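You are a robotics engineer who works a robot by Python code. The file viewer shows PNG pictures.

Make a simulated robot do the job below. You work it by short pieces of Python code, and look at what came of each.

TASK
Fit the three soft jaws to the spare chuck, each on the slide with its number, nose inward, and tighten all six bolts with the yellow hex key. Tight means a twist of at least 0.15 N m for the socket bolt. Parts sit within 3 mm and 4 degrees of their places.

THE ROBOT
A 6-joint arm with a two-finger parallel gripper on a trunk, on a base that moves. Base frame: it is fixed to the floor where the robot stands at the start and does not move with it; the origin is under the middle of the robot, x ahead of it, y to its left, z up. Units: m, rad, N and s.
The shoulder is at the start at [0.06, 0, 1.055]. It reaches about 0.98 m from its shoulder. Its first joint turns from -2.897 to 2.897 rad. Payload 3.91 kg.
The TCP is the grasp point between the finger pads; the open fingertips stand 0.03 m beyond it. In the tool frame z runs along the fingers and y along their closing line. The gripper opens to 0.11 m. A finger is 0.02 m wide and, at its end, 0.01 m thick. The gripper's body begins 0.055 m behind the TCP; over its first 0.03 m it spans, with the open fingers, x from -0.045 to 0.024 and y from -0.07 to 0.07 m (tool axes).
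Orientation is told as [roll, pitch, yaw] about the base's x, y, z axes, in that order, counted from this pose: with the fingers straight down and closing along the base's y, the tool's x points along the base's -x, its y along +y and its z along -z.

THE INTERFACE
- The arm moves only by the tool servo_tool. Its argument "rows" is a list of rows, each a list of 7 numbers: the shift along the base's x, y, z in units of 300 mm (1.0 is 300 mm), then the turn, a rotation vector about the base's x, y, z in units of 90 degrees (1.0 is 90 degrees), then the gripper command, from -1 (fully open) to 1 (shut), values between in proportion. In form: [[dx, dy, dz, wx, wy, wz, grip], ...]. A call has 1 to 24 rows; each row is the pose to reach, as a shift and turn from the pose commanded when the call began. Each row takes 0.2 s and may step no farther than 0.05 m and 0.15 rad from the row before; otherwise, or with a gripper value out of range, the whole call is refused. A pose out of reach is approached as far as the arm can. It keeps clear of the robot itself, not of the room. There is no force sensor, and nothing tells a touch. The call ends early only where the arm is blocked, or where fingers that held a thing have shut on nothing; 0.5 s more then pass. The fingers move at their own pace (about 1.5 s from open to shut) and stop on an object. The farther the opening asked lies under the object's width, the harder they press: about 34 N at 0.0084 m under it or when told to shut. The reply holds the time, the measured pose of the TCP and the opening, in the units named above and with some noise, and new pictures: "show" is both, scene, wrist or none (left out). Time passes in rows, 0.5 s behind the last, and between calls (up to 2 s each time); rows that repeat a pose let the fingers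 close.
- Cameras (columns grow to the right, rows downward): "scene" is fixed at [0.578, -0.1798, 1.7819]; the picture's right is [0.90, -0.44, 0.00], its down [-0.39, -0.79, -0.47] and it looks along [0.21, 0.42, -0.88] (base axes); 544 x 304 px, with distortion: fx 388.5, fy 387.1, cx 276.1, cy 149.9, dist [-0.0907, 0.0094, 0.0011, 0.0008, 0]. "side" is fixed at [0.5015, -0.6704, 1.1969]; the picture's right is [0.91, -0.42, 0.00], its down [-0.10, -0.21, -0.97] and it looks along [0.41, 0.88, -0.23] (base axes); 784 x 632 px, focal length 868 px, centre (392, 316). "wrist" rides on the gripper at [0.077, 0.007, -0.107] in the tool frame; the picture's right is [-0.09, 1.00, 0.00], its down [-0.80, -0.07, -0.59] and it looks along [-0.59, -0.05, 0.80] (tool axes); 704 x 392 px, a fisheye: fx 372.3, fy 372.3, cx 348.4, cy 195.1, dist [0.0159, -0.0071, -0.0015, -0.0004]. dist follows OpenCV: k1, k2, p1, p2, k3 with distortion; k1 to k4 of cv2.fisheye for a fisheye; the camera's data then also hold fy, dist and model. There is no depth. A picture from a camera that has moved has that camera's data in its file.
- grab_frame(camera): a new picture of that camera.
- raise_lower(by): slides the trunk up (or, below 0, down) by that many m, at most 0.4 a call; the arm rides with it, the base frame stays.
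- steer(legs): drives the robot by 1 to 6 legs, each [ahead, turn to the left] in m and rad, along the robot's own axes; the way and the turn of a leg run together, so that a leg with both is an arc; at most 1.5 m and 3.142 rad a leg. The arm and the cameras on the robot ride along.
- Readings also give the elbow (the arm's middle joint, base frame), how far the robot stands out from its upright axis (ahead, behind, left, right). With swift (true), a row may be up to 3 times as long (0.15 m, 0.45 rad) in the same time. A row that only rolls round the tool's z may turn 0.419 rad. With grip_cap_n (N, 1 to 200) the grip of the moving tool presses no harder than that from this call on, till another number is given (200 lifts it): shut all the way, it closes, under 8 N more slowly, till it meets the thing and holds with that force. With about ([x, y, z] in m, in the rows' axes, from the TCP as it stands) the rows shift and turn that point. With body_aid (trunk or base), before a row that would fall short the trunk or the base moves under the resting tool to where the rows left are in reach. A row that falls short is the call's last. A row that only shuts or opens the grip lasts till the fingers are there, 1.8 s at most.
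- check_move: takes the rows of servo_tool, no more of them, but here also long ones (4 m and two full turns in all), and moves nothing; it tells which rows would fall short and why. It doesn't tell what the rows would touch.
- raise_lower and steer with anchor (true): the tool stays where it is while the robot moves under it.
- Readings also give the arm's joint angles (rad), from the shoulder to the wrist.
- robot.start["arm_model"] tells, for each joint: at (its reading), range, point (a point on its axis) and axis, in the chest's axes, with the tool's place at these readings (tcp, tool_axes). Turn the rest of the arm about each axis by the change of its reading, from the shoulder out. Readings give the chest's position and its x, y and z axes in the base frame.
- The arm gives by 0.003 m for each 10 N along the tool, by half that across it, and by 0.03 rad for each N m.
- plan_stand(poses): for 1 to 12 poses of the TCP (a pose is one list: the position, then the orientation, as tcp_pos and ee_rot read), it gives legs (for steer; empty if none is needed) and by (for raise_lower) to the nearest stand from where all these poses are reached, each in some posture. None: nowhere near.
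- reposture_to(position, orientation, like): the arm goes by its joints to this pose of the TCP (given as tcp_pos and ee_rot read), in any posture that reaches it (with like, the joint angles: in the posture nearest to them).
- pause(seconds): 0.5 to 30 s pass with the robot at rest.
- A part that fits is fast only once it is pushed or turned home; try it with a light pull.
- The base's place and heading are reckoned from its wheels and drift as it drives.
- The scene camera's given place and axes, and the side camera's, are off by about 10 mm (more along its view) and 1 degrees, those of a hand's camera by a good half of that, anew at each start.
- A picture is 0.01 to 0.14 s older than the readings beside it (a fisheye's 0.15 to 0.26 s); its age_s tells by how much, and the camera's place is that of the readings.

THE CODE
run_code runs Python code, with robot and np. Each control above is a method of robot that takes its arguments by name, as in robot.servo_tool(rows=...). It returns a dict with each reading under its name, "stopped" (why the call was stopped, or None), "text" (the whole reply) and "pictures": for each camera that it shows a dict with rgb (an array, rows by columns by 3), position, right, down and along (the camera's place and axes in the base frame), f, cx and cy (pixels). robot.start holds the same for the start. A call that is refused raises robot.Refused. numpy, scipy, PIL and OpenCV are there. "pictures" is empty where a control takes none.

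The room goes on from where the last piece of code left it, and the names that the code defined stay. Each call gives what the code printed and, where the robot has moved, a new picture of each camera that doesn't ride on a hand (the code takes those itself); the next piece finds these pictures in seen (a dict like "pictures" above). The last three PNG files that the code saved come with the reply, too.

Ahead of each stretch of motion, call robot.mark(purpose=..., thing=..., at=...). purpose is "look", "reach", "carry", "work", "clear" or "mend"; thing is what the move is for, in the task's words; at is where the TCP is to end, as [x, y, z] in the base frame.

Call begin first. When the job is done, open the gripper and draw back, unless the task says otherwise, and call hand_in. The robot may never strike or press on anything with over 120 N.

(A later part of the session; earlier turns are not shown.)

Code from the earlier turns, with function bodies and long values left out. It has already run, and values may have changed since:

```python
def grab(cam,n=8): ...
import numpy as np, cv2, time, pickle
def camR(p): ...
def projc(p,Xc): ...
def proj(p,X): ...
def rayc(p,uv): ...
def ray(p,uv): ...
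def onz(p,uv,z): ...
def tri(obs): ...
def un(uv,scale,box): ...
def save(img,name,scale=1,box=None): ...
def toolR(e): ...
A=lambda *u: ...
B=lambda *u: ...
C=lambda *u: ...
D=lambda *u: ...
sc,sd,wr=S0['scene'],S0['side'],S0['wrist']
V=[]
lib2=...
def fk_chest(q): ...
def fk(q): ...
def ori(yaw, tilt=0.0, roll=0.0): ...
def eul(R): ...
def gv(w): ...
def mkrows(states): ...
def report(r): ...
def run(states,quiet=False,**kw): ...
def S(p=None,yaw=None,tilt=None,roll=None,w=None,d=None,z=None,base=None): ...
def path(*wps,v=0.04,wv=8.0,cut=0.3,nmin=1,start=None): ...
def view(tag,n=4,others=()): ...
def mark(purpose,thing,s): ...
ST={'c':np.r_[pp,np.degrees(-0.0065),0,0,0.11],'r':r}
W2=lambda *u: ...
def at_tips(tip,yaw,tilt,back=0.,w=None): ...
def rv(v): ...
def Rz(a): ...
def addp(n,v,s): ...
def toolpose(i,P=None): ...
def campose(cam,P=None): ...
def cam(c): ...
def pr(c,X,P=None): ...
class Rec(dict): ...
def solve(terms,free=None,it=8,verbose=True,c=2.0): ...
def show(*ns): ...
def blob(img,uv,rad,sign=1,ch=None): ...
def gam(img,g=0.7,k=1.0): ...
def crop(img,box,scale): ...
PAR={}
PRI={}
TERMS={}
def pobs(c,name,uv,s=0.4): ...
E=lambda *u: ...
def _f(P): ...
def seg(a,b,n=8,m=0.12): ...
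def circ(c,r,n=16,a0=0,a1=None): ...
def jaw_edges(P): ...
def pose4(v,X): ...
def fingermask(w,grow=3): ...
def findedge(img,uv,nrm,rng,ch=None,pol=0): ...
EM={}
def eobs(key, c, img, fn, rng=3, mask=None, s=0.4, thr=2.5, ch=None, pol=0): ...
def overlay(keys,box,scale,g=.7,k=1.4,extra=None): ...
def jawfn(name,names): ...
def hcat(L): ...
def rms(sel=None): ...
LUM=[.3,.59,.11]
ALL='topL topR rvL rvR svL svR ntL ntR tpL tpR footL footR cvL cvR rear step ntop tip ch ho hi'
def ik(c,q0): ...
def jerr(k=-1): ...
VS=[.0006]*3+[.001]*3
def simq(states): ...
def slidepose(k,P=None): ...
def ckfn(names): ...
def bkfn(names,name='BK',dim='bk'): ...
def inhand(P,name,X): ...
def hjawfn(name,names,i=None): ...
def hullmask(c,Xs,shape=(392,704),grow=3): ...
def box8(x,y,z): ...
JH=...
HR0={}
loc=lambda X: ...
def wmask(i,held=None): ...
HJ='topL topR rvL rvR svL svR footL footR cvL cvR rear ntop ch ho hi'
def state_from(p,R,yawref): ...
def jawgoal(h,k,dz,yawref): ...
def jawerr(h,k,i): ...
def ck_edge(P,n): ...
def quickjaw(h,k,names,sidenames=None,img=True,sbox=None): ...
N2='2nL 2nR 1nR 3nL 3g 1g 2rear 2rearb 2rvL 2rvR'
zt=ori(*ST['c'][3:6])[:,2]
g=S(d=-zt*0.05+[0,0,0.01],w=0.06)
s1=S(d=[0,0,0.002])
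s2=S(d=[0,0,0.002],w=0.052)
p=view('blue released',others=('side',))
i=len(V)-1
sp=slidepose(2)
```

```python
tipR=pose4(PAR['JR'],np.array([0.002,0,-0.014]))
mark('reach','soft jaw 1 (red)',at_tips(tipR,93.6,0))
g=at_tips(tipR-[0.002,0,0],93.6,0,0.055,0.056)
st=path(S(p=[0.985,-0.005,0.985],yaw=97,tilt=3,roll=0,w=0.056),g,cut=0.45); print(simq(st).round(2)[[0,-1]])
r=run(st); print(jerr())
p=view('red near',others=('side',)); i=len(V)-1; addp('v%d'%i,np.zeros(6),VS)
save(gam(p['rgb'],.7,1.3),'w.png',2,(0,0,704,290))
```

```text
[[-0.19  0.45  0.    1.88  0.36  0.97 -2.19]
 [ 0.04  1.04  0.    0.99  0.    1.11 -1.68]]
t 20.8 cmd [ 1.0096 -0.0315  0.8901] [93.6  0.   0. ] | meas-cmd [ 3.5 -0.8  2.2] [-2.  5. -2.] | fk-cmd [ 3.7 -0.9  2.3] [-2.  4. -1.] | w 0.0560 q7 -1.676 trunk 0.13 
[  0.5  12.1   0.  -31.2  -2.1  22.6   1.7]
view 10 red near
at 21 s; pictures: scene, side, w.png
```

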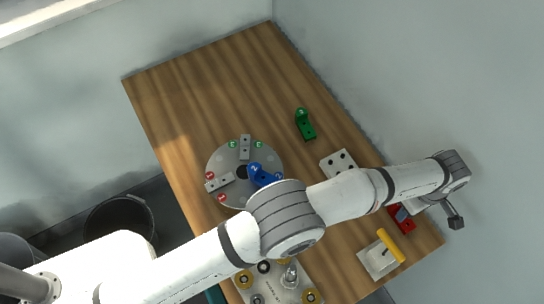

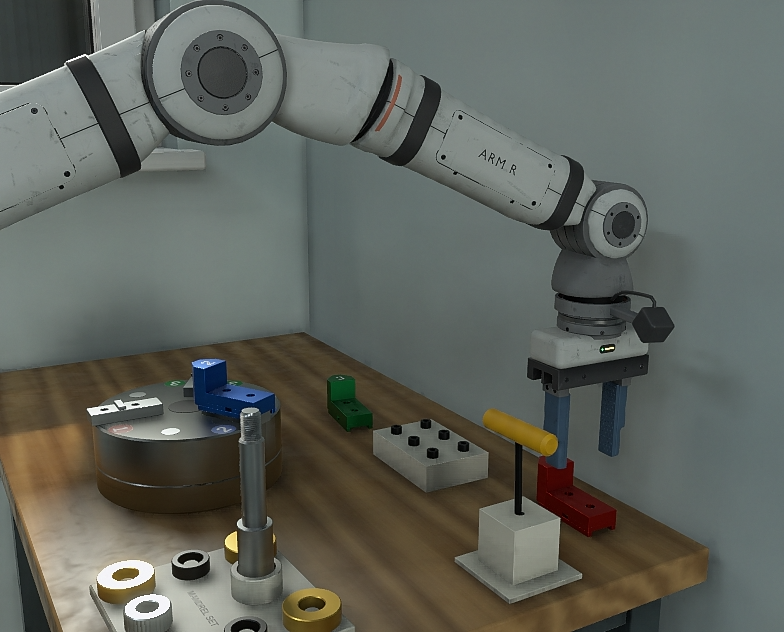

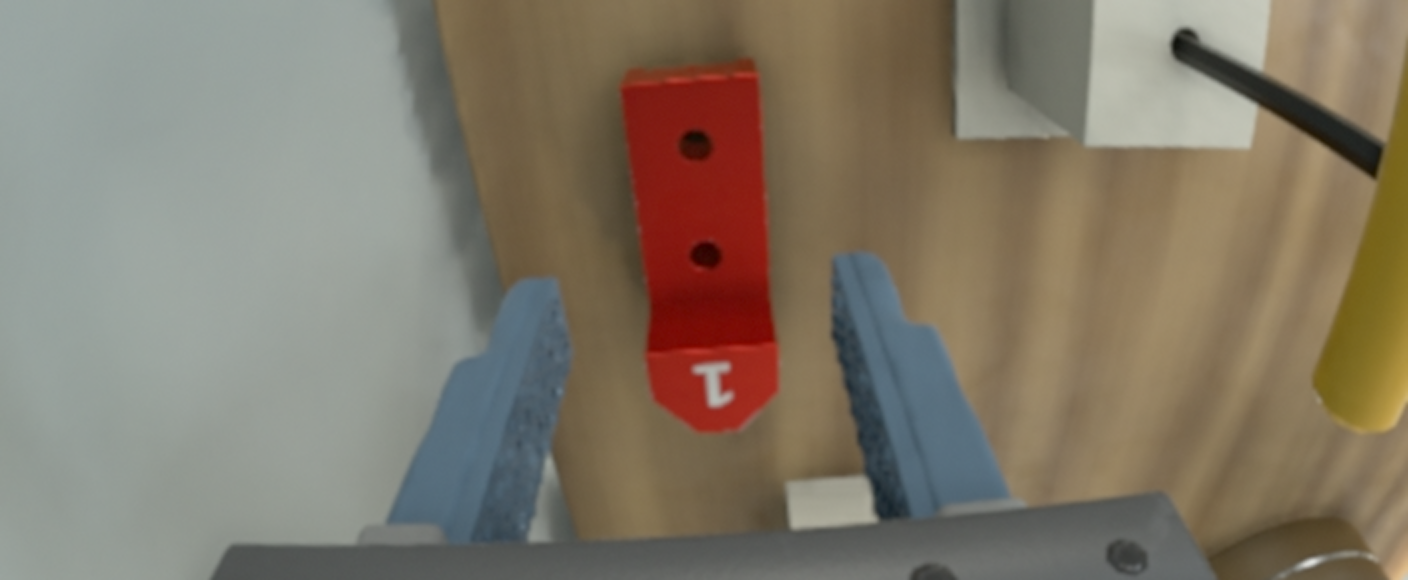

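```python
i=10
PAR['jaw'][8]=0.060; PAR['jaw'][9]=0.006; PRI['jaw'][0][8]=0.06
c=(PAR['st1']+PAR['st3'])/2; addp('KS',np.r_[c,np.radians(4.3)],1); addp('ks',[.025,.025,.056],.002)
addp('KP',np.r_[c[:2],PAR['pl0'][2],np.radians(4.3)],1); addp('kp',[.04,.04,.004],.002)
TERMS['tieKS']=lambda P:np.r_[(pose4(P['KS'],np.array([[-1,1,0],[-1,-1,0],[1,1,0]])*P['ks'])-np.array([P['st0'],P['st1'],P['st3']])).ravel()/0.0005,(pose4(P['KP'],np.array([[-1,1,0],[-1,-1,0]])*P['kp'])-np.array([P['pl0'],P['pl1']])).ravel()/0.0005,(P['KS']-P['KP'])[[0,1,3]]/0.0001]
solve([TERMS['tieKS']],free=['KS','ks','KP','kp'])
for k,uv,rad in [('r_o',W2(695,145),10),('r_i',W2(706,255),9.5)]: pobs(i,k,blob(V[i]['rgb'],uv,rad,ch=0),0.4)
pobs(i,'st3',W2(1086,146),.7); pobs(i,'st0',W2(1250,148),.7)
solve(TERMS.values())
for rng in(4,2):
    eobs(('e',i,'JR'),i,V[i]['rgb'],jawfn('JR','topL topR rear ntop ntL ntR tpL tpR tip svL svR ho hi'),rng,wmask(i),ch=LUM,thr=1.5)
    eobs(('e',i,'KS'),i,V[i]['rgb'],lambda P:[x[:8] if j==1 else x for j,x in enumerate(bkfn('t0 t1 t3','KS','ks')(P))]+bkfn('t1','KP','kp')(P),rng,wmask(i),ch=LUM,s=.6)
    eobs(('e','side','KS'),'side',sd['rgb'],lambda P:bkfn('t3 v0 v2','KS','ks')(P)+bkfn('b3 b2','KP','kp')(P),min(rng,2.5),ch=LUM,s=.6)
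    eobs(('e',1,'KS'),1,V[1]['rgb'],lambda P:bkfn('t0 v0','KS','ks')(P)+bkfn('t0','KP','kp')(P),min(rng,2.5),wmask(1),ch=LUM,s=.6)
    for j in(1,2): eobs(('e',j,'JB'),j,V[j]['rgb'],jawfn('JB',ALL),2.5,wmask(j))
    solve(TERMS.values())
show('mount','jaw','JR','KS','ks','KP','kp','CK','SB','v10')
pt,Rt=toolpose(i); print('jaw in tool',Rt.T@(PAR['JR'][:3]-pt))
tipR=pose4(PAR['JR'],np.array([0.002,0,-0.015]))
r=run(path(at_tips(tipR,np.degrees(PAR['JR'][3]),0,0,0.05),v=0.02)); print(jerr())
p=view('red at',others=('side',)); i=len(V)-1; addp('v%d'%i,np.zeros(6),VS)
for rng in(5,2):
    eobs(('e',i,'JR'),i,V[i]['rgb'],jawfn('JR','topL topR rear ntop ntL ntR svL svR ho hi'),rng,wmask(i),ch=LUM,thr=1.5); solve(TERMS.values(),free=['v%d'%i],verbose=False)
show('v%d'%i); pt,Rt=toolpose(i); print('jaw in tool',Rt.T@(PAR['JR'][:3]-pt))
save(overlay([('e',i,'JR')],(220,40,500,280),2),'a.png')
```

```text
chi2/n 0.13 n 18 it 5
chi2/n 0.41 n 2223 it 7
chi2/n 0.43 n 2413 it 7
chi2/n 0.42 n 2429 it 7
mount [ 1.69  2.17  0.04  8.6  -6.63  3.98] +- [0.2  0.22 0.45 0.68 0.62 1.28]
jaw [ 17.4  -34.24  30.32  26.03  19.93  15.22  12.4   45.6   58.74   5.55  16.04   4.17] +- [0.03 0.07 0.09 0.08 0.09 0.08 0.05 0.2  0.2  0.26 0.04 0.02]
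JR [1012.83  -33.91  816.92 1631.45] +- [0.48 0.39 0.58 1.88]
KS [901.78 -91.5  852.52  91.79] +- [0.39 0.36 0.56 3.15]
ks [25.18 25.19 56.  ] +- [0.1  0.17 2.  ]
KP [901.87 -91.51 800.95  91.79] +- [0.4  0.36 0.73 3.15]
kp [40.08 40.22  3.52] +- [0.21 0.2  0.43]
CK [686.12 237.39 890.16  79.56] +- [0.34 0.43 0.52 1.41]
SB [ 727.5   177.61  906.26 2174.81] +- [0.27 0.37 0.51 2.13]
v10 [ 0.2   0.55  5.92  1.08 -0.67  1.06] +- [0.47 0.36 0.3  0.97 0.96 0.85]
jaw in tool [0.0019 0.0005 0.0814]
t 22.1 cmd [ 1.0127 -0.0319  0.8319] [93.5  0.   0. ] | meas-cmd [ 1.2  0.6 -0.1] [-2.  6.  1.] | fk-cmd [0.8 0.2 1.4] [-2.  5.  0.] | w 0.0500 q7 -1.674 trunk 0.13 
[ -0.9   3.4   0.  -11.2  -2.1  12.2   1.9]
view 11 red at
v11 [ 1.73 -0.54 -2.5  -0.26  0.06 -0.08] +- [0.04 0.12 0.23 0.99 1.   0.89]
jaw in tool [0.0015 0.0024 0.0139]
at 22 s; pictures: scene, side, a.png
```

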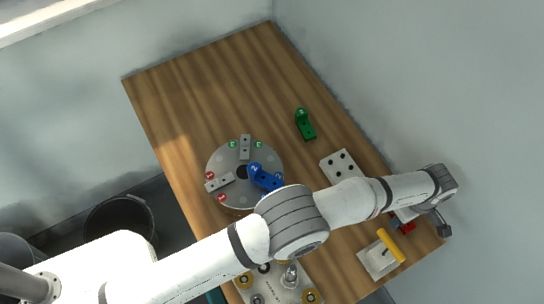

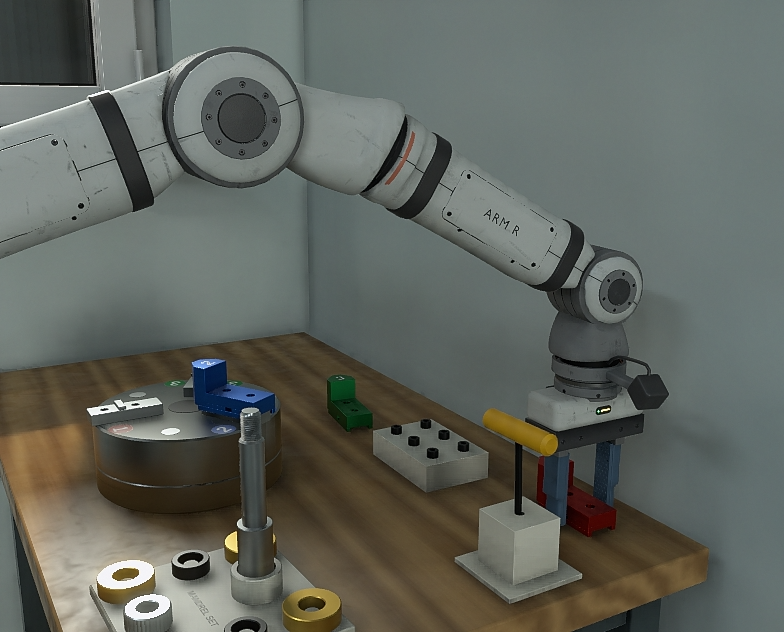

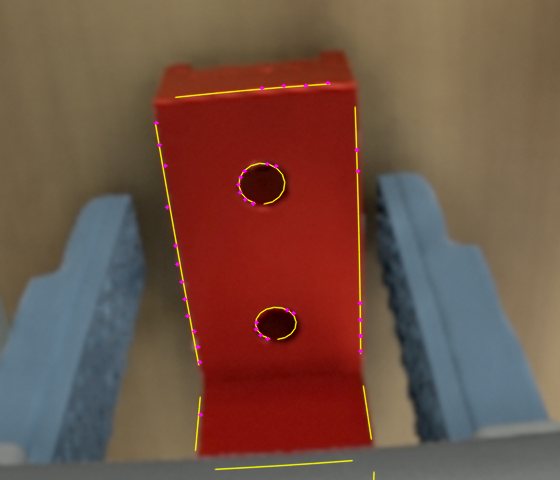

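```python
rms(lambda k:k[1] in(10,11) or 'KS' in str(k) or 'JR' in str(k))
for k,f in TERMS.items():
    if k[0]=='p':
        e=np.ravel(f(PAR))
        if np.abs(e).max()>2.5: print(k,e.round(1))
def fingedges(i,P=None,raw=False):
    p,R=V[i]['fk'] if raw else toolpose(i,P); w=V[i]['r']['grip_width']/2; L=[]
    for s in(1,-1):
        L+=[seg([.01,s*w,.03],[-.01,s*w,.03],5,0),seg([.01,s*w,.03],[.01,s*(w+.01),.03],5,0),seg([-.01,s*w,.03],[-.01,s*w,-.02],5,0),seg([.01,s*w,.03],[.01,s*w,-.02],5,0)]
    return [x@R.T+p for x in L]
def draw(c,img,lines,box,scale,g=.7,k=1.4):
    EM['_']=(c,img,lambda P:lines,np.zeros((0,2)),None); return overlay(['_'],box,scale,g,k)
save(hcat([overlay([('e',10,'JR'),('e',10,'KS')],(300,0,650,225),2.5),draw('side',V[10]['side']['rgb'],fingedges(10,raw=True),(530,390,640,480),5)]),'a.png')
```

```text
{'tieJR': 0.76, ('e', 'side', 'JR'): 0.91, ('e', 1, 'JR'): 0.6, 'tieKS': 0.53, ('e', 10, 'JR'): 1.22, ('e', 10, 'KS'): 0.28, ('e', 'side', 'KS'): 0.33, ('e', 1, 'KS'): 0.52, ('e', 11, 'JR'): 1.65}
('p', 2, 'st0') [-0.7 -2.8]
('p', 6, 'g_i') [ 0.7 -2.7]
at 22 s; pictures: a.png
```

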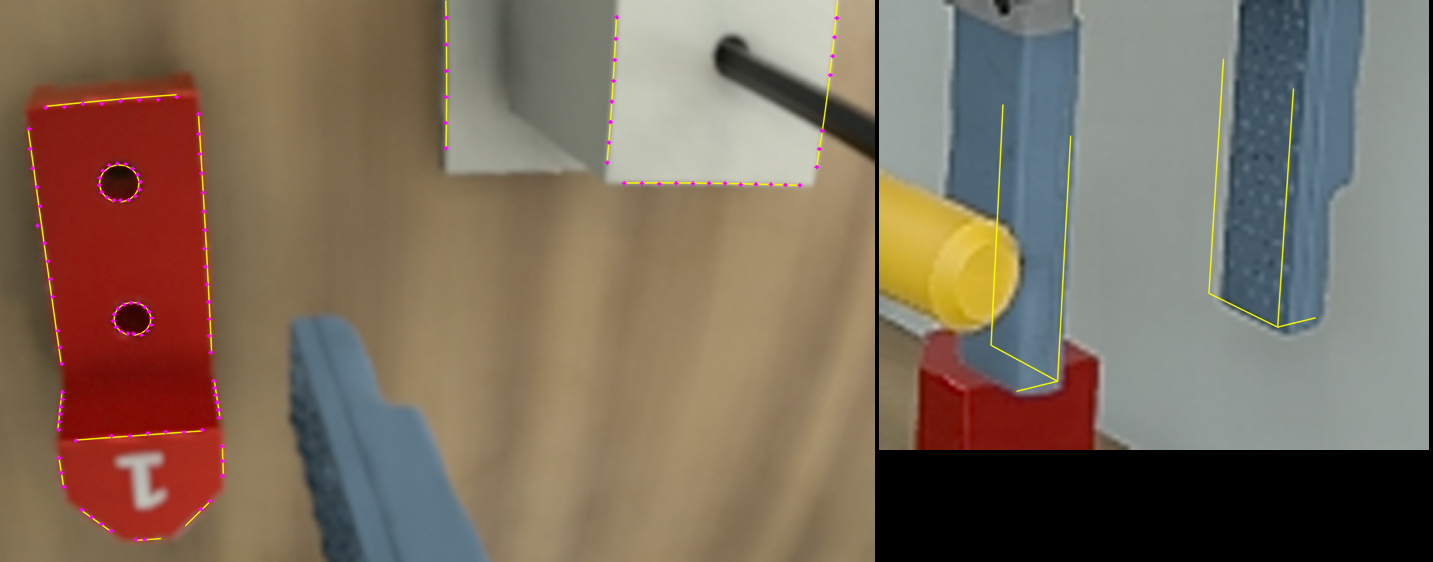

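```python
q=grab('wrist',4); print((q['rgb']-V[11]['rgb']).std(), q['position']-V[11]['position'],q['age_s'],[v['age_s'] for v in V],[v['side']['age_s'] for v in V])
PRI['v10'][1][:]=[.002,.002,.01,.002,.002,.002]; PRI['v11'][1][:]=[.001,.001,.002,.002,.002,.002]; PRI['v1'][1][:]=[.003,.003,.005,.002,.002,.002]
for j in(2,3,6,9): PRI['v%d'%j][1][:]=[.001,.001,.002,.0015,.0015,.0015]
PRI['v5'][1][:]=[.001,.001,.001,.002,.002,.004]
for rng in(4,2):
    eobs(('e',11,'JR'),11,V[11]['rgb'],jawfn('JR','topL topR svL svR ho hi ch'),rng,wmask(11),thr=1.5)
    eobs(('e',10,'JR'),10,V[10]['rgb'],jawfn('JR','topL topR ntop ntL ntR tpL tpR tip svL svR ho hi'),rng,wmask(10),thr=1.5)
    solve(TERMS.values(),it=10)
show('mount','side','jaw','JR','JB','JG','KS','KP','CK','SB',*['v%d'%i for i in range(12) if i!=4])
pt,Rt=toolpose(11); print('jaw in tool',Rt.T@(PAR['JR'][:3]-pt))
```

```text
0.7115272 [0. 0. 0.] 0.202 [0.203, 0.188, 0.206, 0.207, 0.191, 0.193, 0.195, 0.196, 0.197, 0.215, 0.217, 0.202] [0.107, 0.092, 0.077, 0.111, 0.062, 0.065, 0.066, 0.1, 0.068, 0.12, 0.088, 0.106]
chi2/n 0.42 n 2504 it 9
chi2/n 0.41 n 2497 it 9
mount [ 1.36  1.84  0.87  7.63 -7.13  2.03] +- [0.23 0.24 0.52 0.77 0.73 1.42]
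side [ 1.94 -2.33  3.09 -4.78 -0.35 -3.67] +- [1.29 1.64 0.92 0.76 0.64 1.55]
jaw [ 17.38 -34.22  30.25  25.91  19.83  15.13  12.36  45.55  58.67   5.44  15.99   4.19] +- [0.04 0.09 0.1  0.09 0.09 0.08 0.06 0.21 0.2  0.24 0.04 0.02]
JR [1011.75  -33.28  818.28 1635.19] +- [0.67 0.53 0.8  1.93]
JB [880.12   5.31 818.64 184.44] +- [0.42 0.43 0.77 1.72]
JG [ 912.37  319.03  817.54 1517.  ] +- [0.56 0.96 0.82 3.17]
KS [901.52 -90.8  853.31  95.04] +- [0.52 0.48 0.75 3.24]
KP [901.59 -90.81 801.98  95.04] +- [0.53 0.48 0.92 3.24]
CK [686.14 237.47 889.93  81.3 ] +- [0.42 0.54 0.63 1.57]
SB [ 727.56  177.9   906.05 2176.77] +- [0.34 0.47 0.62 2.26]
v0 [-0.5   0.39 -0.38 -0.61  1.42  1.15] +- [0.45 0.48 0.42 0.84 0.85 0.78]
v1 [-0.63  0.89 -0.95 -2.11  1.24 -0.28] +- [0.46 0.43 0.46 1.01 1.28 0.88]
v2 [ 0.14  0.85 -0.58 -0.33  1.75  0.04] +- [0.44 0.41 0.45 0.9  1.13 0.87]
v3 [-1.39 -0.4   0.18 -0.51  0.71  0.51] +- [0.45 0.42 0.5  1.36 1.24 1.09]
v5 [ 0.29 -0.32  0.52 -0.68 -2.86 -1.89] +- [0.31 0.34 0.35 0.92 0.81 0.83]
v6 [ 0.97  0.22 -0.56  1.29  0.38 -1.72] +- [0.32 0.33 0.34 0.96 0.82 0.73]
v7 [ 0.16 -0.7   0.6   0.93  1.06 -0.38] +- [0.32 0.33 0.34 0.81 0.73 0.71]
v8 [ 0.18  0.09 -0.06 -1.13  1.94 -0.3 ] +- [0.32 0.33 0.34 0.83 0.72 0.73]
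v9 [-0.18 -0.31 -0.93 -0.22  1.1  -0.49] +- [0.33 0.33 0.37 0.99 0.97 0.84]
v10 [-0.9   1.37  6.75  2.58 -1.17  3.49] +- [0.67 0.5  0.48 1.8  1.73 1.24]
v11 [ 0.97  0.1  -1.88  0.23  0.07 -0.09] +- [0.65 0.49 0.53 1.86 1.87 1.45]
jaw in tool [0.0015 0.0027 0.0131]
at 22 s; pictures: none, as the robot has not moved
```

```python
lib2=lib2.replace("sp=np.minimum(1,np.minimum((np.arange(n)+1)/2.2,(n-np.arange(n))/2.8))","sp=np.minimum(np.interp(np.arange(n),[0,1,2],[.4,.8,1]),np.interp(n-1-np.arange(n),[0,1,2,3,4],[.04,.2,.5,.8,1]))")
open('lib2.py','w').write(lib2); exec(lib2)
r=run([S(d=[-0.002,0,0],w=0.044),S(d=[-0.002,0,0],w=0.0)])
p=view('red closed')
assert 0.03<r['grip_width']<0.037
sp=slidepose(1)
mark('carry','soft jaw 1 (red)',np.r_[sp[:2],0.921])
w1=S(d=[-0.005,0.005,0.155]); w2=S(p=[0.80,0.09,1.01],yaw=50); w3=S(p=[0.635,0.175,0.985],yaw=12)
st=path(w1,w2,w3,cut=0.5); print(np.array(st)[::2,:4].round(3))
```

```text
t 23.0 cmd [ 1.0107 -0.0319  0.8319] [93.5  0.   0. ] | meas-cmd [-0.1  1.2  0.1] [ 0. -2.  1.] | fk-cmd [0.3 0.3 0.5] [ 1. -4.  0.] | w 0.0349 q7 -1.677 trunk 0.13 
view 12 red closed
[[ 1.01  -0.031  0.847 93.475]
 [ 1.008 -0.029  0.914 93.415]
 [ 0.975 -0.01   0.975 86.862]
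 [ 0.913  0.026  0.997 73.976]
 [ 0.849  0.062  1.003 60.155]
 [ 0.783  0.098  1.003 45.819]
 [ 0.717  0.133  0.997 30.978]
 [ 0.659  0.163  0.989 17.529]
 [ 0.636  0.174  0.985 12.299]]
at 23 s; pictures: scene, side
```

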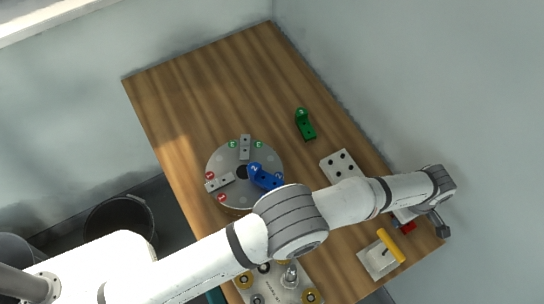

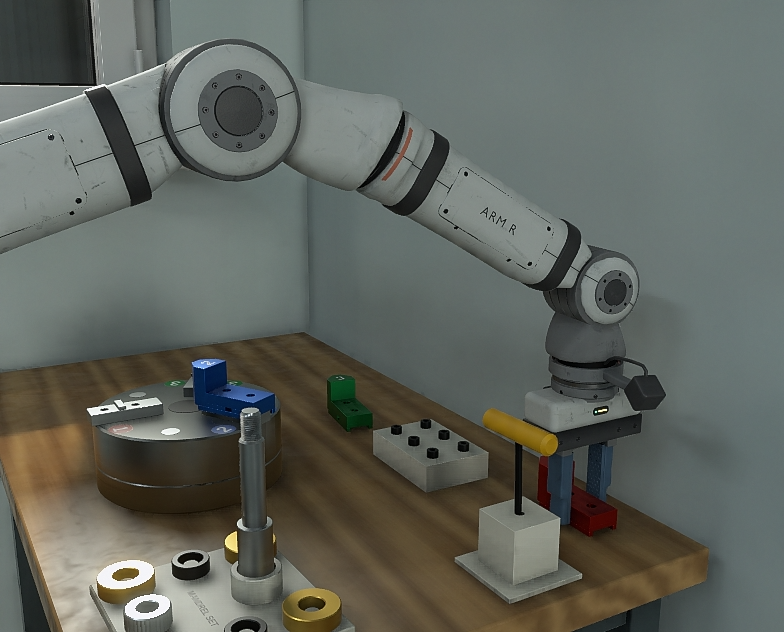

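```python
HR0['HR']=ori(0).T; addp('HR',[0.0015,0,0.014,0,0,0],[.003,.0005,.003,.005,.01,.005])
HJ0='topL topR svL svR ch footL footR ho hi'
for rng in(5,2):
    eobs(('e',12,'HR'),'tool',V[12]['rgb'],hjawfn('HR',HJ0),rng,fingermask(0.06),thr=1.5); solve([TERMS[('e',12,'HR')]],free=['HR'])
show('HR'); TERMS.pop(('e',12,'HR'))
SEAT=0.0011
g=jawgoal('HR',1,0.012+SEAT,4); print(g); g[4]=g[5]=0
st=path(w1,S(p=[0.80,0.11,1.005],yaw=50),S(base=g,d=[-0.008,-0.004,0.06],yaw=6),g,cut=0.5)
print(np.array(st)[-10:,:4].round(3))
r=run(st); print(jerr())
p=view('red over',others=('side',)); i=len(V)-1; addp('v%d'%i,np.zeros(6),VS)
save(gam(p['rgb'],.8,1.2),'w.png',2,(0,0,704,290))
```

```text
chi2/n 1.00 n 80 it 7
chi2/n 0.77 n 70 it 7
HR [ 1.86 -0.43 13.01 -0.8  -9.44 -6.43] +- [0.08 0.03 0.16 3.84 3.92 1.36]
[ 0.616   0.2322  0.931   4.2898 -0.541  -0.0478  0.    ]
[[ 0.785  0.119  1.001 46.153]
 [ 0.752  0.139  1.    38.975]
 [ 0.72   0.159  0.999 31.675]
 [ 0.688  0.179  0.997 24.261]
 [ 0.656  0.199  0.992 16.777]
 [ 0.625  0.219  0.981  9.294]
 [ 0.612  0.23   0.959  5.085]
 [ 0.615  0.232  0.94   4.548]
 [ 0.616  0.232  0.933  4.333]
 [ 0.616  0.232  0.931  4.29 ]]
t 27.3 cmd [0.616  0.2322 0.931 ] [4.3 0.  0. ] | meas-cmd [-0.8  3.1  0.9] [-3.  6.  2.] | fk-cmd [-0.4  2.6  1.1] [-1.  5.  3.] | w 0.0349 q7 0.555 trunk 0.13 
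[-5.1  1.4  0.  -7.1  2.8 10.1 -0.3]
view 13 red over
at 27 s; pictures: scene, side, w.png
```

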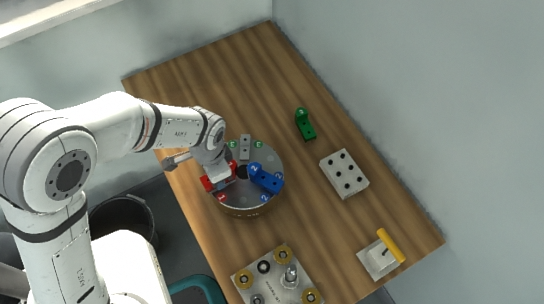

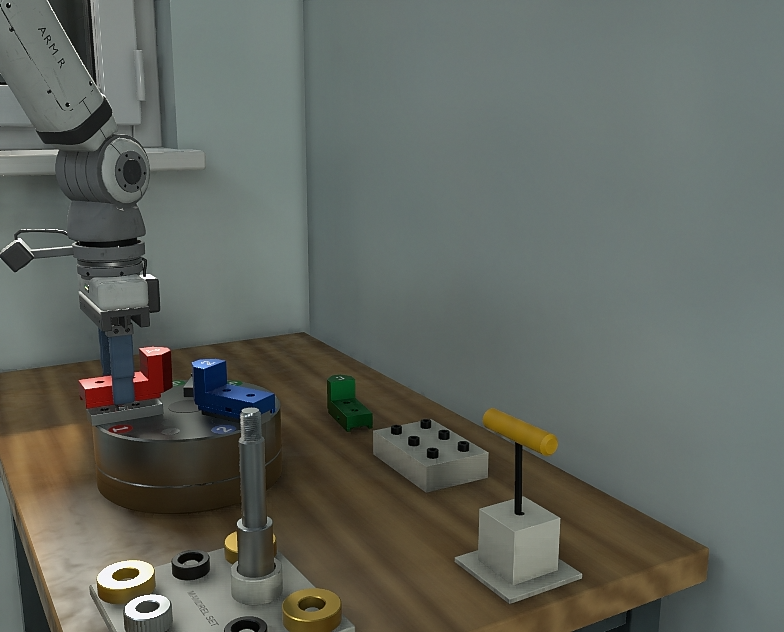

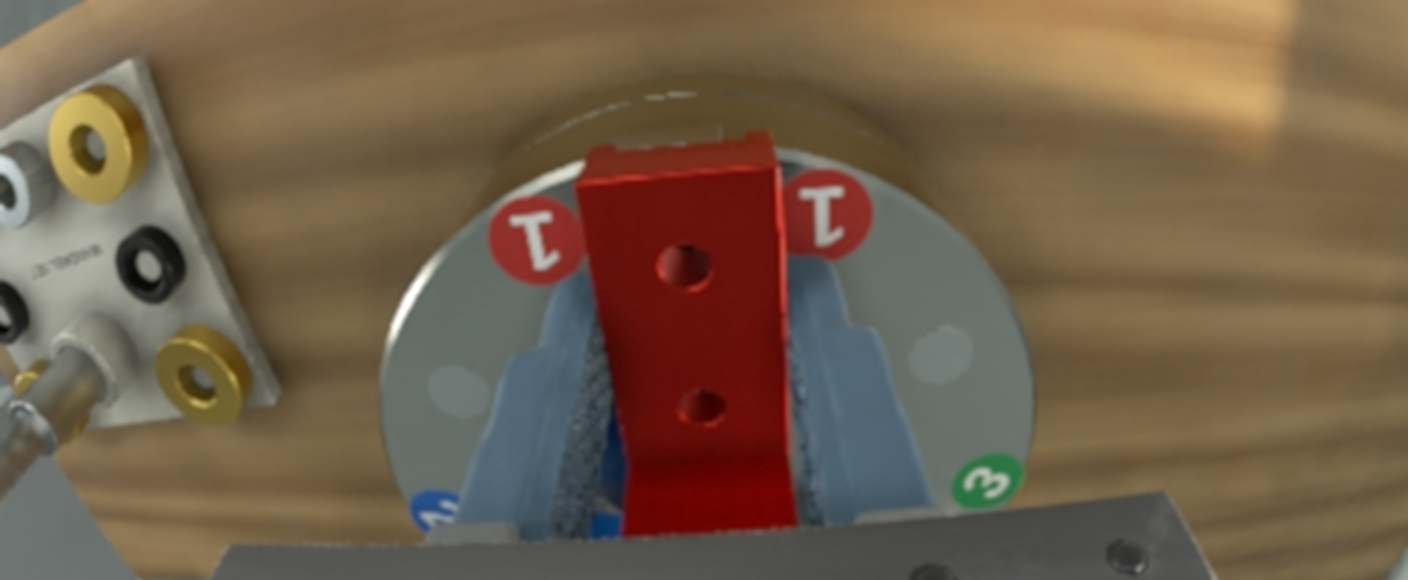

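```python
N1='1nL 1nR 2nL 3nR 3g 2g'; HJ0='topL topR svL svR ch footL footR'
PRI['v13'][1][:]=[.001,.001,.001,.0015,.0015,.0015]
for rng in(5,3,2):
    eobs(('e',i,'CK'),i,V[i]['rgb'],ckfn(N1),min(rng,4),wmask(i,'HR'),ch=LUM,thr=1.5)
    eobs(('e',i,'HR'),'tool',V[i]['rgb'],hjawfn('HR',HJ0),min(rng,3),ch=LUM)
    eobs(('e','s13','HR'),'side',V[i]['side']['rgb'],lambda P:hjawfn('HR','rear rvL rvR svL svR ntop ntR nvR',13)(P)+[x[j] for x in hjawfn('HR','botR topR',13)(P) for j in(slice(0,4),slice(-3,None))],min(rng,3),s=.5)
    solve(TERMS.values(),verbose=False)
show('mount','CK','HR','v13'); rms(lambda k:k[1] in(13,'s13'))
jawerr('HR',1,i)
save(hcat([overlay([('e',i,'CK'),('e',i,'HR')],(205,45,520,275),3),overlay([('e','s13','HR')],(72,340,180,430),5,extra=ckfn('1iR 1oR 1fvR 1rvR')(PAR))]),'a.png')
```

```text
mount [ 1.38  2.02  0.7   7.99 -6.68  2.86] +- [0.22 0.22 0.51 0.69 0.71 1.29]
CK [686.61 236.84 890.29  80.6 ] +- [0.36 0.44 0.59 1.4 ]
HR [ 1.56 -0.73 13.24  5.48 -1.27  0.23] +- [0.23 0.11 0.55 3.82 3.98 1.92]
v13 [-1.52  0.49  0.23 -0.17  1.11 -1.19] +- [0.55 0.47 0.34 1.05 1.19 0.83]
{('e', 13, 'CK'): 0.91, ('e', 13, 'HR'): 1.47, ('e', 's13', 'HR'): 0.69}
jaw vs seat (along,left,up) mm [-1.92  3.54 13.85] rot mrad [-6.6  4.5 -4. ]
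at 27 s; pictures: a.png
```

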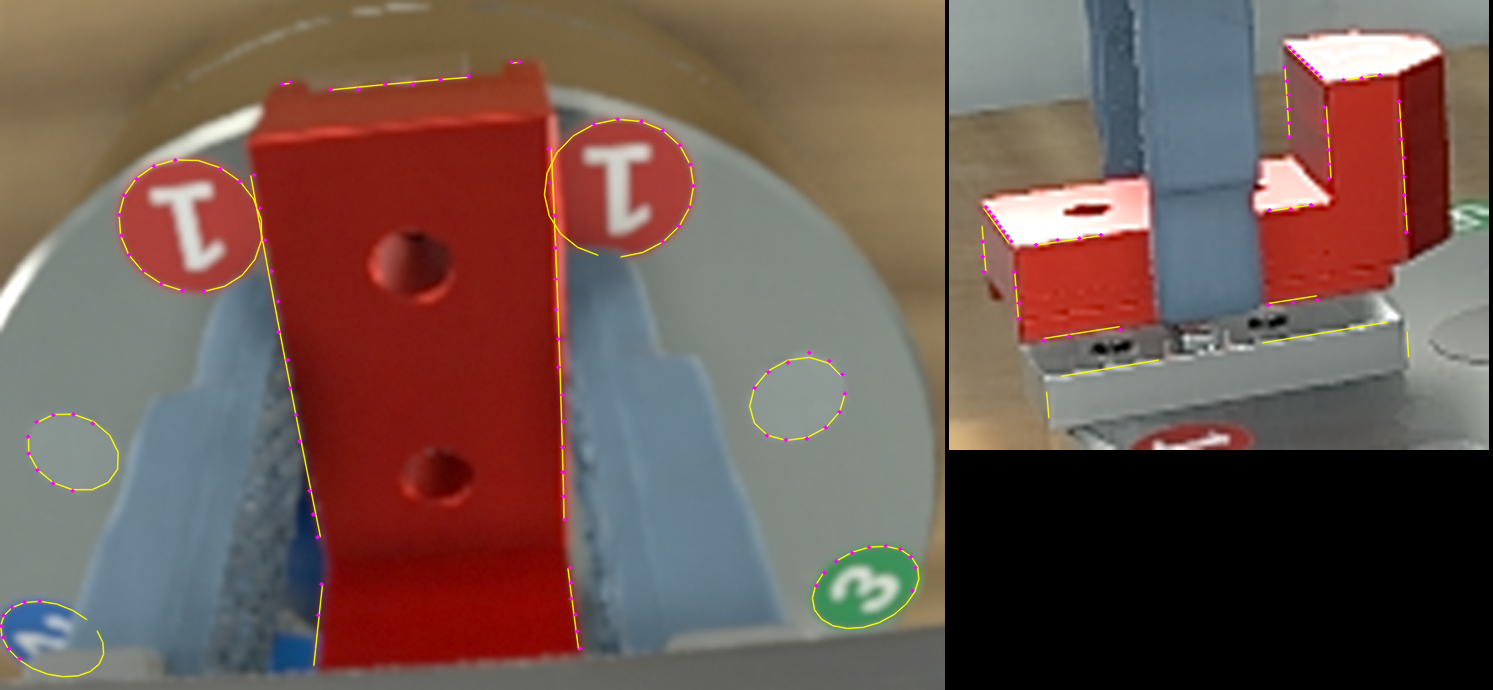

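```python
eobs(('e',13,'HR'),'tool',V[13]['rgb'],hjawfn('HR','topL svL svR ch footL footR rvL rvR'),2,ch=LUM)
eobs(('e',12,'HR'),'tool',V[12]['rgb'],hjawfn('HR','topL topR svL svR ho hi'),2,fingermask(0.06),thr=1.5)
PRI['HR'][0][1]=PAR['HB'][1]; PRI['HR'][1][1]=0.0001
solve(TERMS.values(),verbose=False); show('HR','HB'); jawerr('HR',1,13)
HJ='topL topR svL svR ch footL footR'
r=run([S(d=np.array([0.0017,-0.0014,-0.0055])*u) for u in(.3,.65,.9,1)]); print(jerr())
e=quickjaw('HR',1,N1,img=False)
```

```text
HR [ 1.71 -0.35 13.22  3.59 -2.16 -1.21] +- [0.22 0.08 0.53 3.33 3.24 1.71]
HB [-6.04  0.01 19.   -3.3  -3.89  6.61] +- [0.23 0.08 0.53 2.72 1.72 1.43]
jaw vs seat (along,left,up) mm [-1.96  3.72 13.75] rot mrad [-4.5  4.  -2. ]
t 28.4 cmd [0.6177 0.2308 0.9255] [4.3 0.  0. ] | meas-cmd [1.3 0.2 1.3] [-3.  6.  2.] | fk-cmd [-0.1  0.5  1.3] [-2.  5.  3.] | w 0.0349 q7 0.545 trunk 0.13 
[-0.5 -0.6  0.  -4.7  2.8 10.7 -4.9]
view 14 jaw 1
v14 [-0.76  0.46 -0.07  0.23 -0.06 -0.73] +- [0.08 0.07 0.11 0.78 0.91 0.58]
jaw vs seat (along,left,up) mm [0.31 0.31 8.16] rot mrad [-4.9  3.2 -1.4]
in-hand resid px {'topL': 0.5, 'topR': -0.3, 'ch': 0.4}
at 28 s; pictures: scene, side
```

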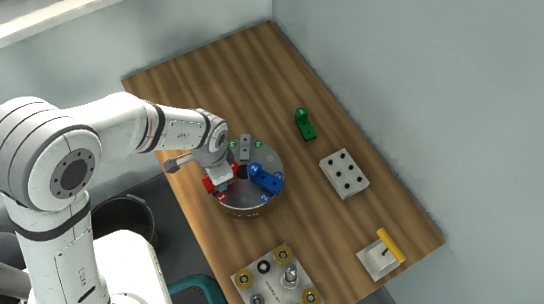

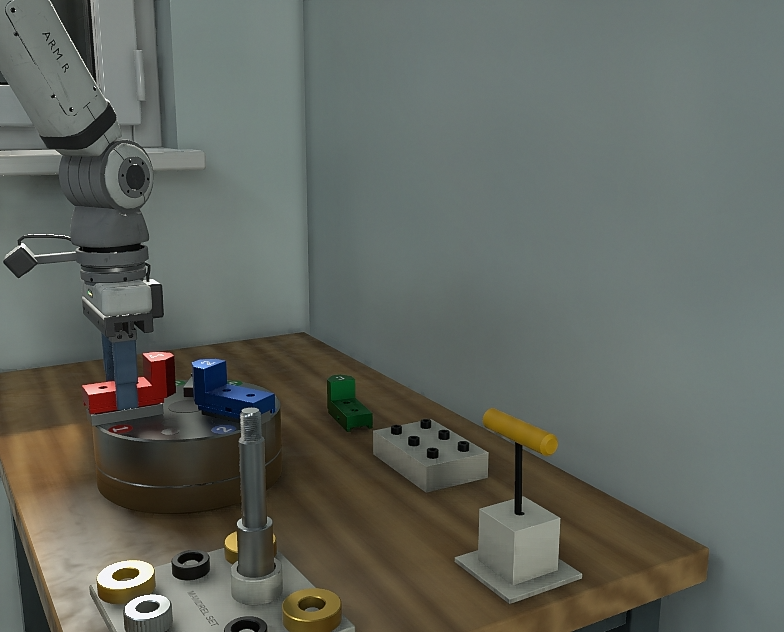

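```python
r=run([S(d=[-0.0003,-0.0002,-z]) for z in(0.001,0.0025,0.004,0.006,0.0078,0.0088)]); print(jerr())
e=quickjaw('HR',1,N1,sbox=(72,350,180,440))
```

```text
t 29.7 cmd [0.6174 0.2306 0.9167] [4.3 0.  0. ] | meas-cmd [-0.1  1.3  3.2] [-2.  3.  3.] | fk-cmd [-0.5  0.5  2.2] [-4.  3.  2.] | w 0.0349 q7 0.552 trunk 0.13 
[-2.5 -3.5  0.  -3.5 -2.2 11.5  2.1]
view 15 jaw 1
v15 [-0.15  0.49  0.36  0.3   0.31 -0.44] +- [0.08 0.07 0.11 0.79 0.92 0.61]
jaw vs seat (along,left,up) mm [0.26 0.12 0.66] rot mrad [-6.6  1.3 -1.9]
in-hand resid px {'topL': 0.5, 'topR': -0.5, 'ch': 0.2}
at 30 s; pictures: scene, side, a.png
```

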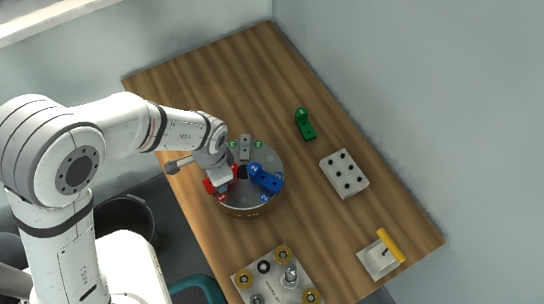

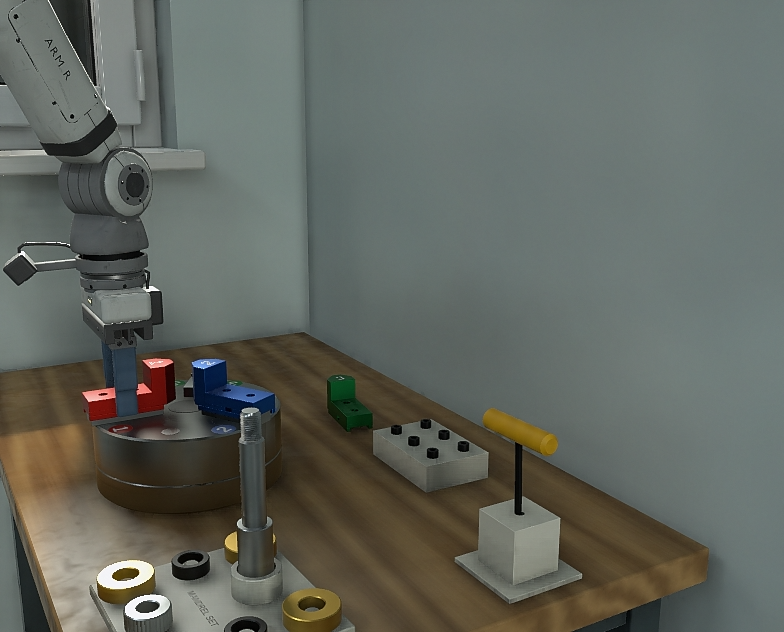

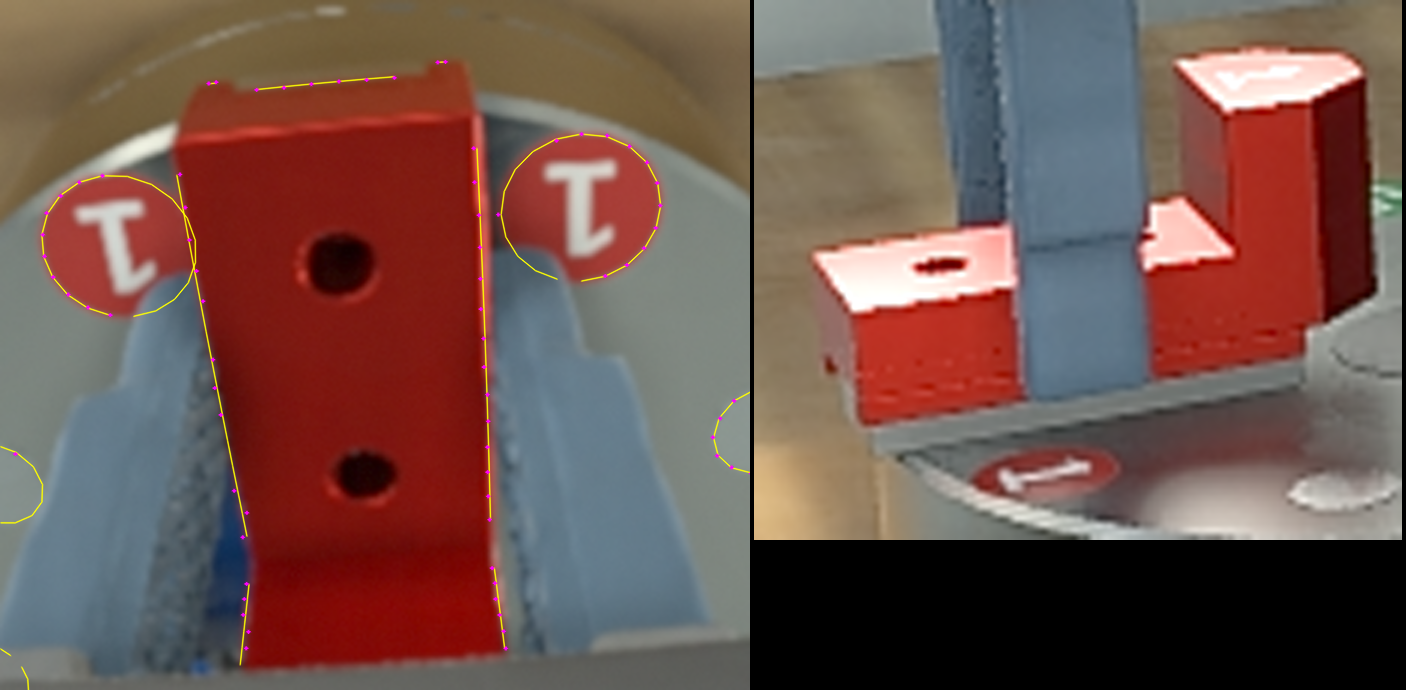

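```python
g=S(d=[0,0,0.06],w=0.06)
mark('clear','soft jaw 1 (red)',g)
s2=S(w=0.052)
r=run([s2]+path(g,start=s2,v=0.03))
p=view('red released',others=('side',)); i=len(V)-1; addp('v%d'%i,np.zeros(6),[.001]*3+[.0015]*3)
tipG=pose4(PAR['JG'],np.array([0.002,0,-0.014])); yG=np.degrees(PAR['JG'][3])
mark('reach','soft jaw 3 (green)',at_tips(tipG,yG,0))
g=at_tips(tipG,yG,0,0.035,0.054)
st=path(S(p=[0.70,0.255,1.0],yaw=30),S(p=[0.905,0.318,0.985],yaw=82,w=0.054),g,cut=0.5); print(np.array(st)[:,:4].round(3))
r=run(st); print(jerr())
p=view('green near',others=('side','scene')); i=len(V)-1; addp('v%d'%i,np.zeros(6),[.001]*3+[.0015]*3)
save(np.vstack([gam(V[-2]['rgb'],.8,1.2)[:280],gam(p['rgb'],.8,1.2)[:280]]),'w.png',1.5)
```

```text
t 32.9 cmd [0.6174 0.2306 0.9767] [4.3 0.  0. ] | meas-cmd [0.2 0.2 1.7] [-2.  1.  3.] | fk-cmd [-0.4 -0.4  0.8] [-2.  0.  2.] | w 0.0609 q7 0.550 trunk 0.13 
view 16 red released
[[ 0.627  0.233  0.979  7.267]
 [ 0.646  0.239  0.985 13.221]
 [ 0.67   0.246  0.991 20.664]
 [ 0.696  0.254  0.994 28.107]
 [ 0.724  0.262  0.995 35.55 ]
 [ 0.752  0.271  0.995 42.993]
 [ 0.781  0.28   0.994 50.436]
 [ 0.81   0.289  0.992 57.879]
 [ 0.839  0.298  0.988 65.322]
 [ 0.868  0.306  0.979 72.765]
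 [ 0.895  0.315  0.96  80.137]
 [ 0.909  0.319  0.927 84.453]
 [ 0.911  0.319  0.897 85.701]
 [ 0.912  0.319  0.878 86.481]
 [ 0.912  0.32   0.871 86.792]
 [ 0.912  0.32   0.869 86.855]]
t 36.3 cmd [0.9123 0.3196 0.8694] [86.9  0.   0. ] | meas-cmd [ 0.9  1.1 -0.8] [-2.  3.  1.] | fk-cmd [ 0.1  0.3 -1.2] [-2.  0.  3.] | w 0.0547 q7 -1.037 trunk 0.13 
[-0.8  3.2  0.  -2.8 -2.2  1.2 -0.7]
view 17 green near
at 36 s; pictures: scene, side, w.png
```

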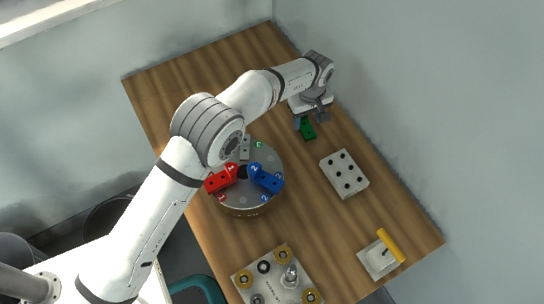

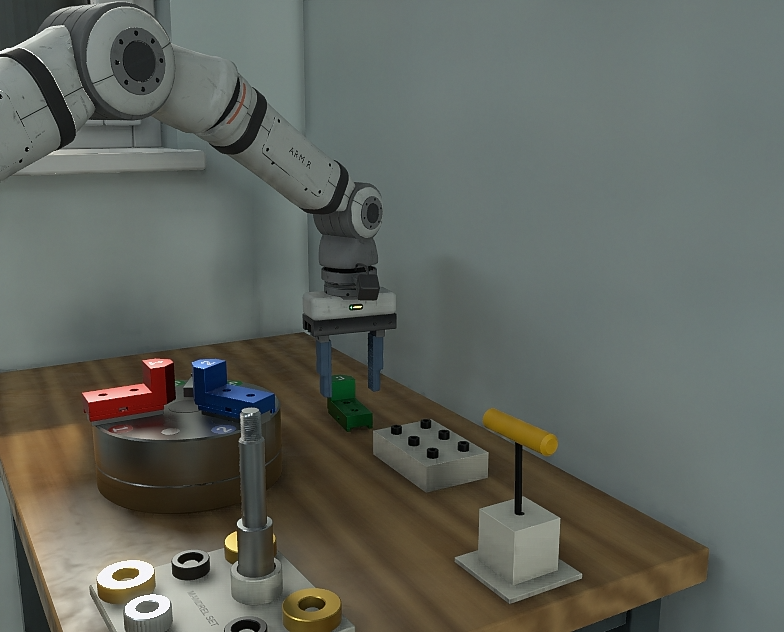

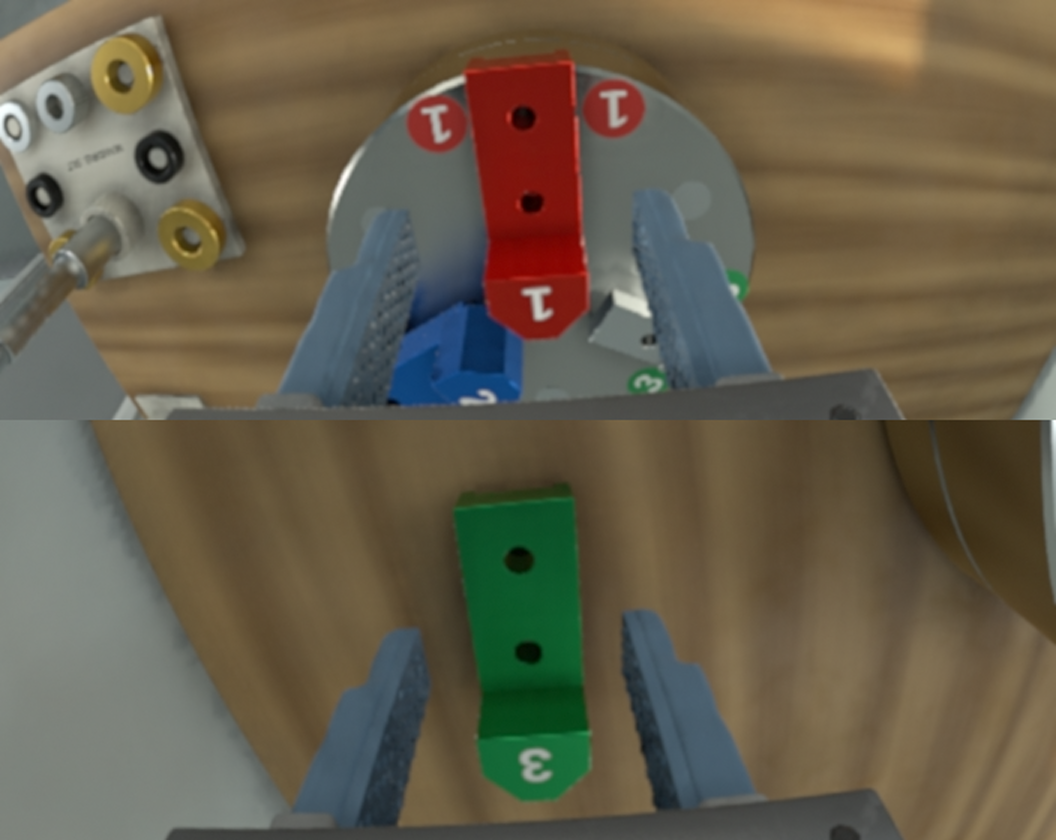

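```python
addp('SR',slidepose(1)+[0,0,0.016,0],1)
for rng in(5,2):
    eobs(('e',17,'JG'),17,V[17]['rgb'],jawfn('JG','topL topR ntop ntL ntR tpL tpR tip svL svR ho hi'),rng,wmask(17),thr=1.5)
    eobs(('e',16,'CK'),16,V[16]['rgb'],ckfn('1nL 1nR 3nL 2g 3hi 3front 3iL'),min(rng,3),wmask(16)|hullmask(16,[pose4(PAR['SR'],x) for x in JH]),ch=LUM,thr=1.5)
    eobs(('e',16,'SR'),16,V[16]['rgb'],jawfn('SR','topL topR ntL ntR tpL tpR tip svL svR'),min(rng,3),wmask(16),thr=1.5)
    eobs(('e','s17','SR'),'side',V[17]['side']['rgb'],jawfn('SR','rvL rvR svL svR ntR nvR botR topR topL'),2,s=.5)
    solve(TERMS.values(),verbose=False)
show('mount','JG','v16','v17'); sp=slidepose(1); print('red seat',(PAR['SR']-sp)[:3]@Rz(sp[3])*1e3,(PAR['SR']-sp)[3]*1e3)
pt,Rt=toolpose(17); print('jaw in tool',Rt.T@(PAR['JG'][:3]-pt))
tipG=pose4(PAR['JG'],np.array([0.002,0,-0.015]))-PAR['v17'][:3]; yG=np.degrees(PAR['JG'][3]); print(tipG,yG)
r=run(path(at_tips(tipG,yG,0,0,0.046),v=0.02)); r=run([S(w=0.0)])
p=view('green closed')
HR0['HG']=ori(0).T; addp('HG',[0.0015,-0.0002,0.014,0,0,0],[.003,.0002,.003,.005,.01,.005])
for rng in(5,2):
    eobs(('e',18,'HG'),'tool',p['rgb'],hjawfn('HG','topL topR svL svR rear ho hi'),rng,fingermask(0.06),thr=1.5); solve([TERMS[('e',18,'HG')]],free=['HG'])
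show('HG'); save(overlay([('e',18,'HG')],(220,40,500,280),2),'a.png')
```

```text
mount [ 1.46  2.35  0.54  8.43 -6.57  3.57] +- [0.21 0.16 0.5  0.56 0.68 1.09]
JG [ 912.07  317.31  818.42 1517.46] +- [0.42 0.55 0.61 1.88]
v16 [ 0.04 -0.24  0.35 -1.24 -0.02 -0.12] +- [0.33 0.32 0.3  1.32 1.26 0.85]
v17 [ 0.31 -0.06  0.86 -0.13  0.51 -0.27] +- [0.43 0.52 0.41 1.43 1.4  1.35]
red seat [-0.25    0.3056 15.8715] -8.809824913865574
jaw in tool [0.0024 0.0004 0.0506]
[0.9119 0.3194 0.8026] 86.94395591707192
t 37.5 cmd [0.9119 0.3194 0.8326] [86.9  0.   0. ] | meas-cmd [0.4 0.5 0.2] [-2.  3. -0.] | fk-cmd [0.7 0.4 0.5] [-4.  2. -0.] | w 0.0461 q7 -1.035 trunk 0.13 
t 39.3 cmd [0.9119 0.3194 0.8326] [86.9  0.   0. ] | meas-cmd [0.9 0.2 0.8] [ 0.  3. -0.] | fk-cmd [0.1 0.3 1. ] [-3.  1.  1.] | w 0.0350 q7 -1.037 trunk 0.13 
view 18 green closed
chi2/n 1.08 n 77 it 7
chi2/n 0.85 n 74 it 6
HG [ 3.62  0.01 11.56 -0.2  -1.1  -5.67] +- [0.11 0.03 0.19 3.57 4.14 1.32]
at 39 s; pictures: scene, side, a.png
```

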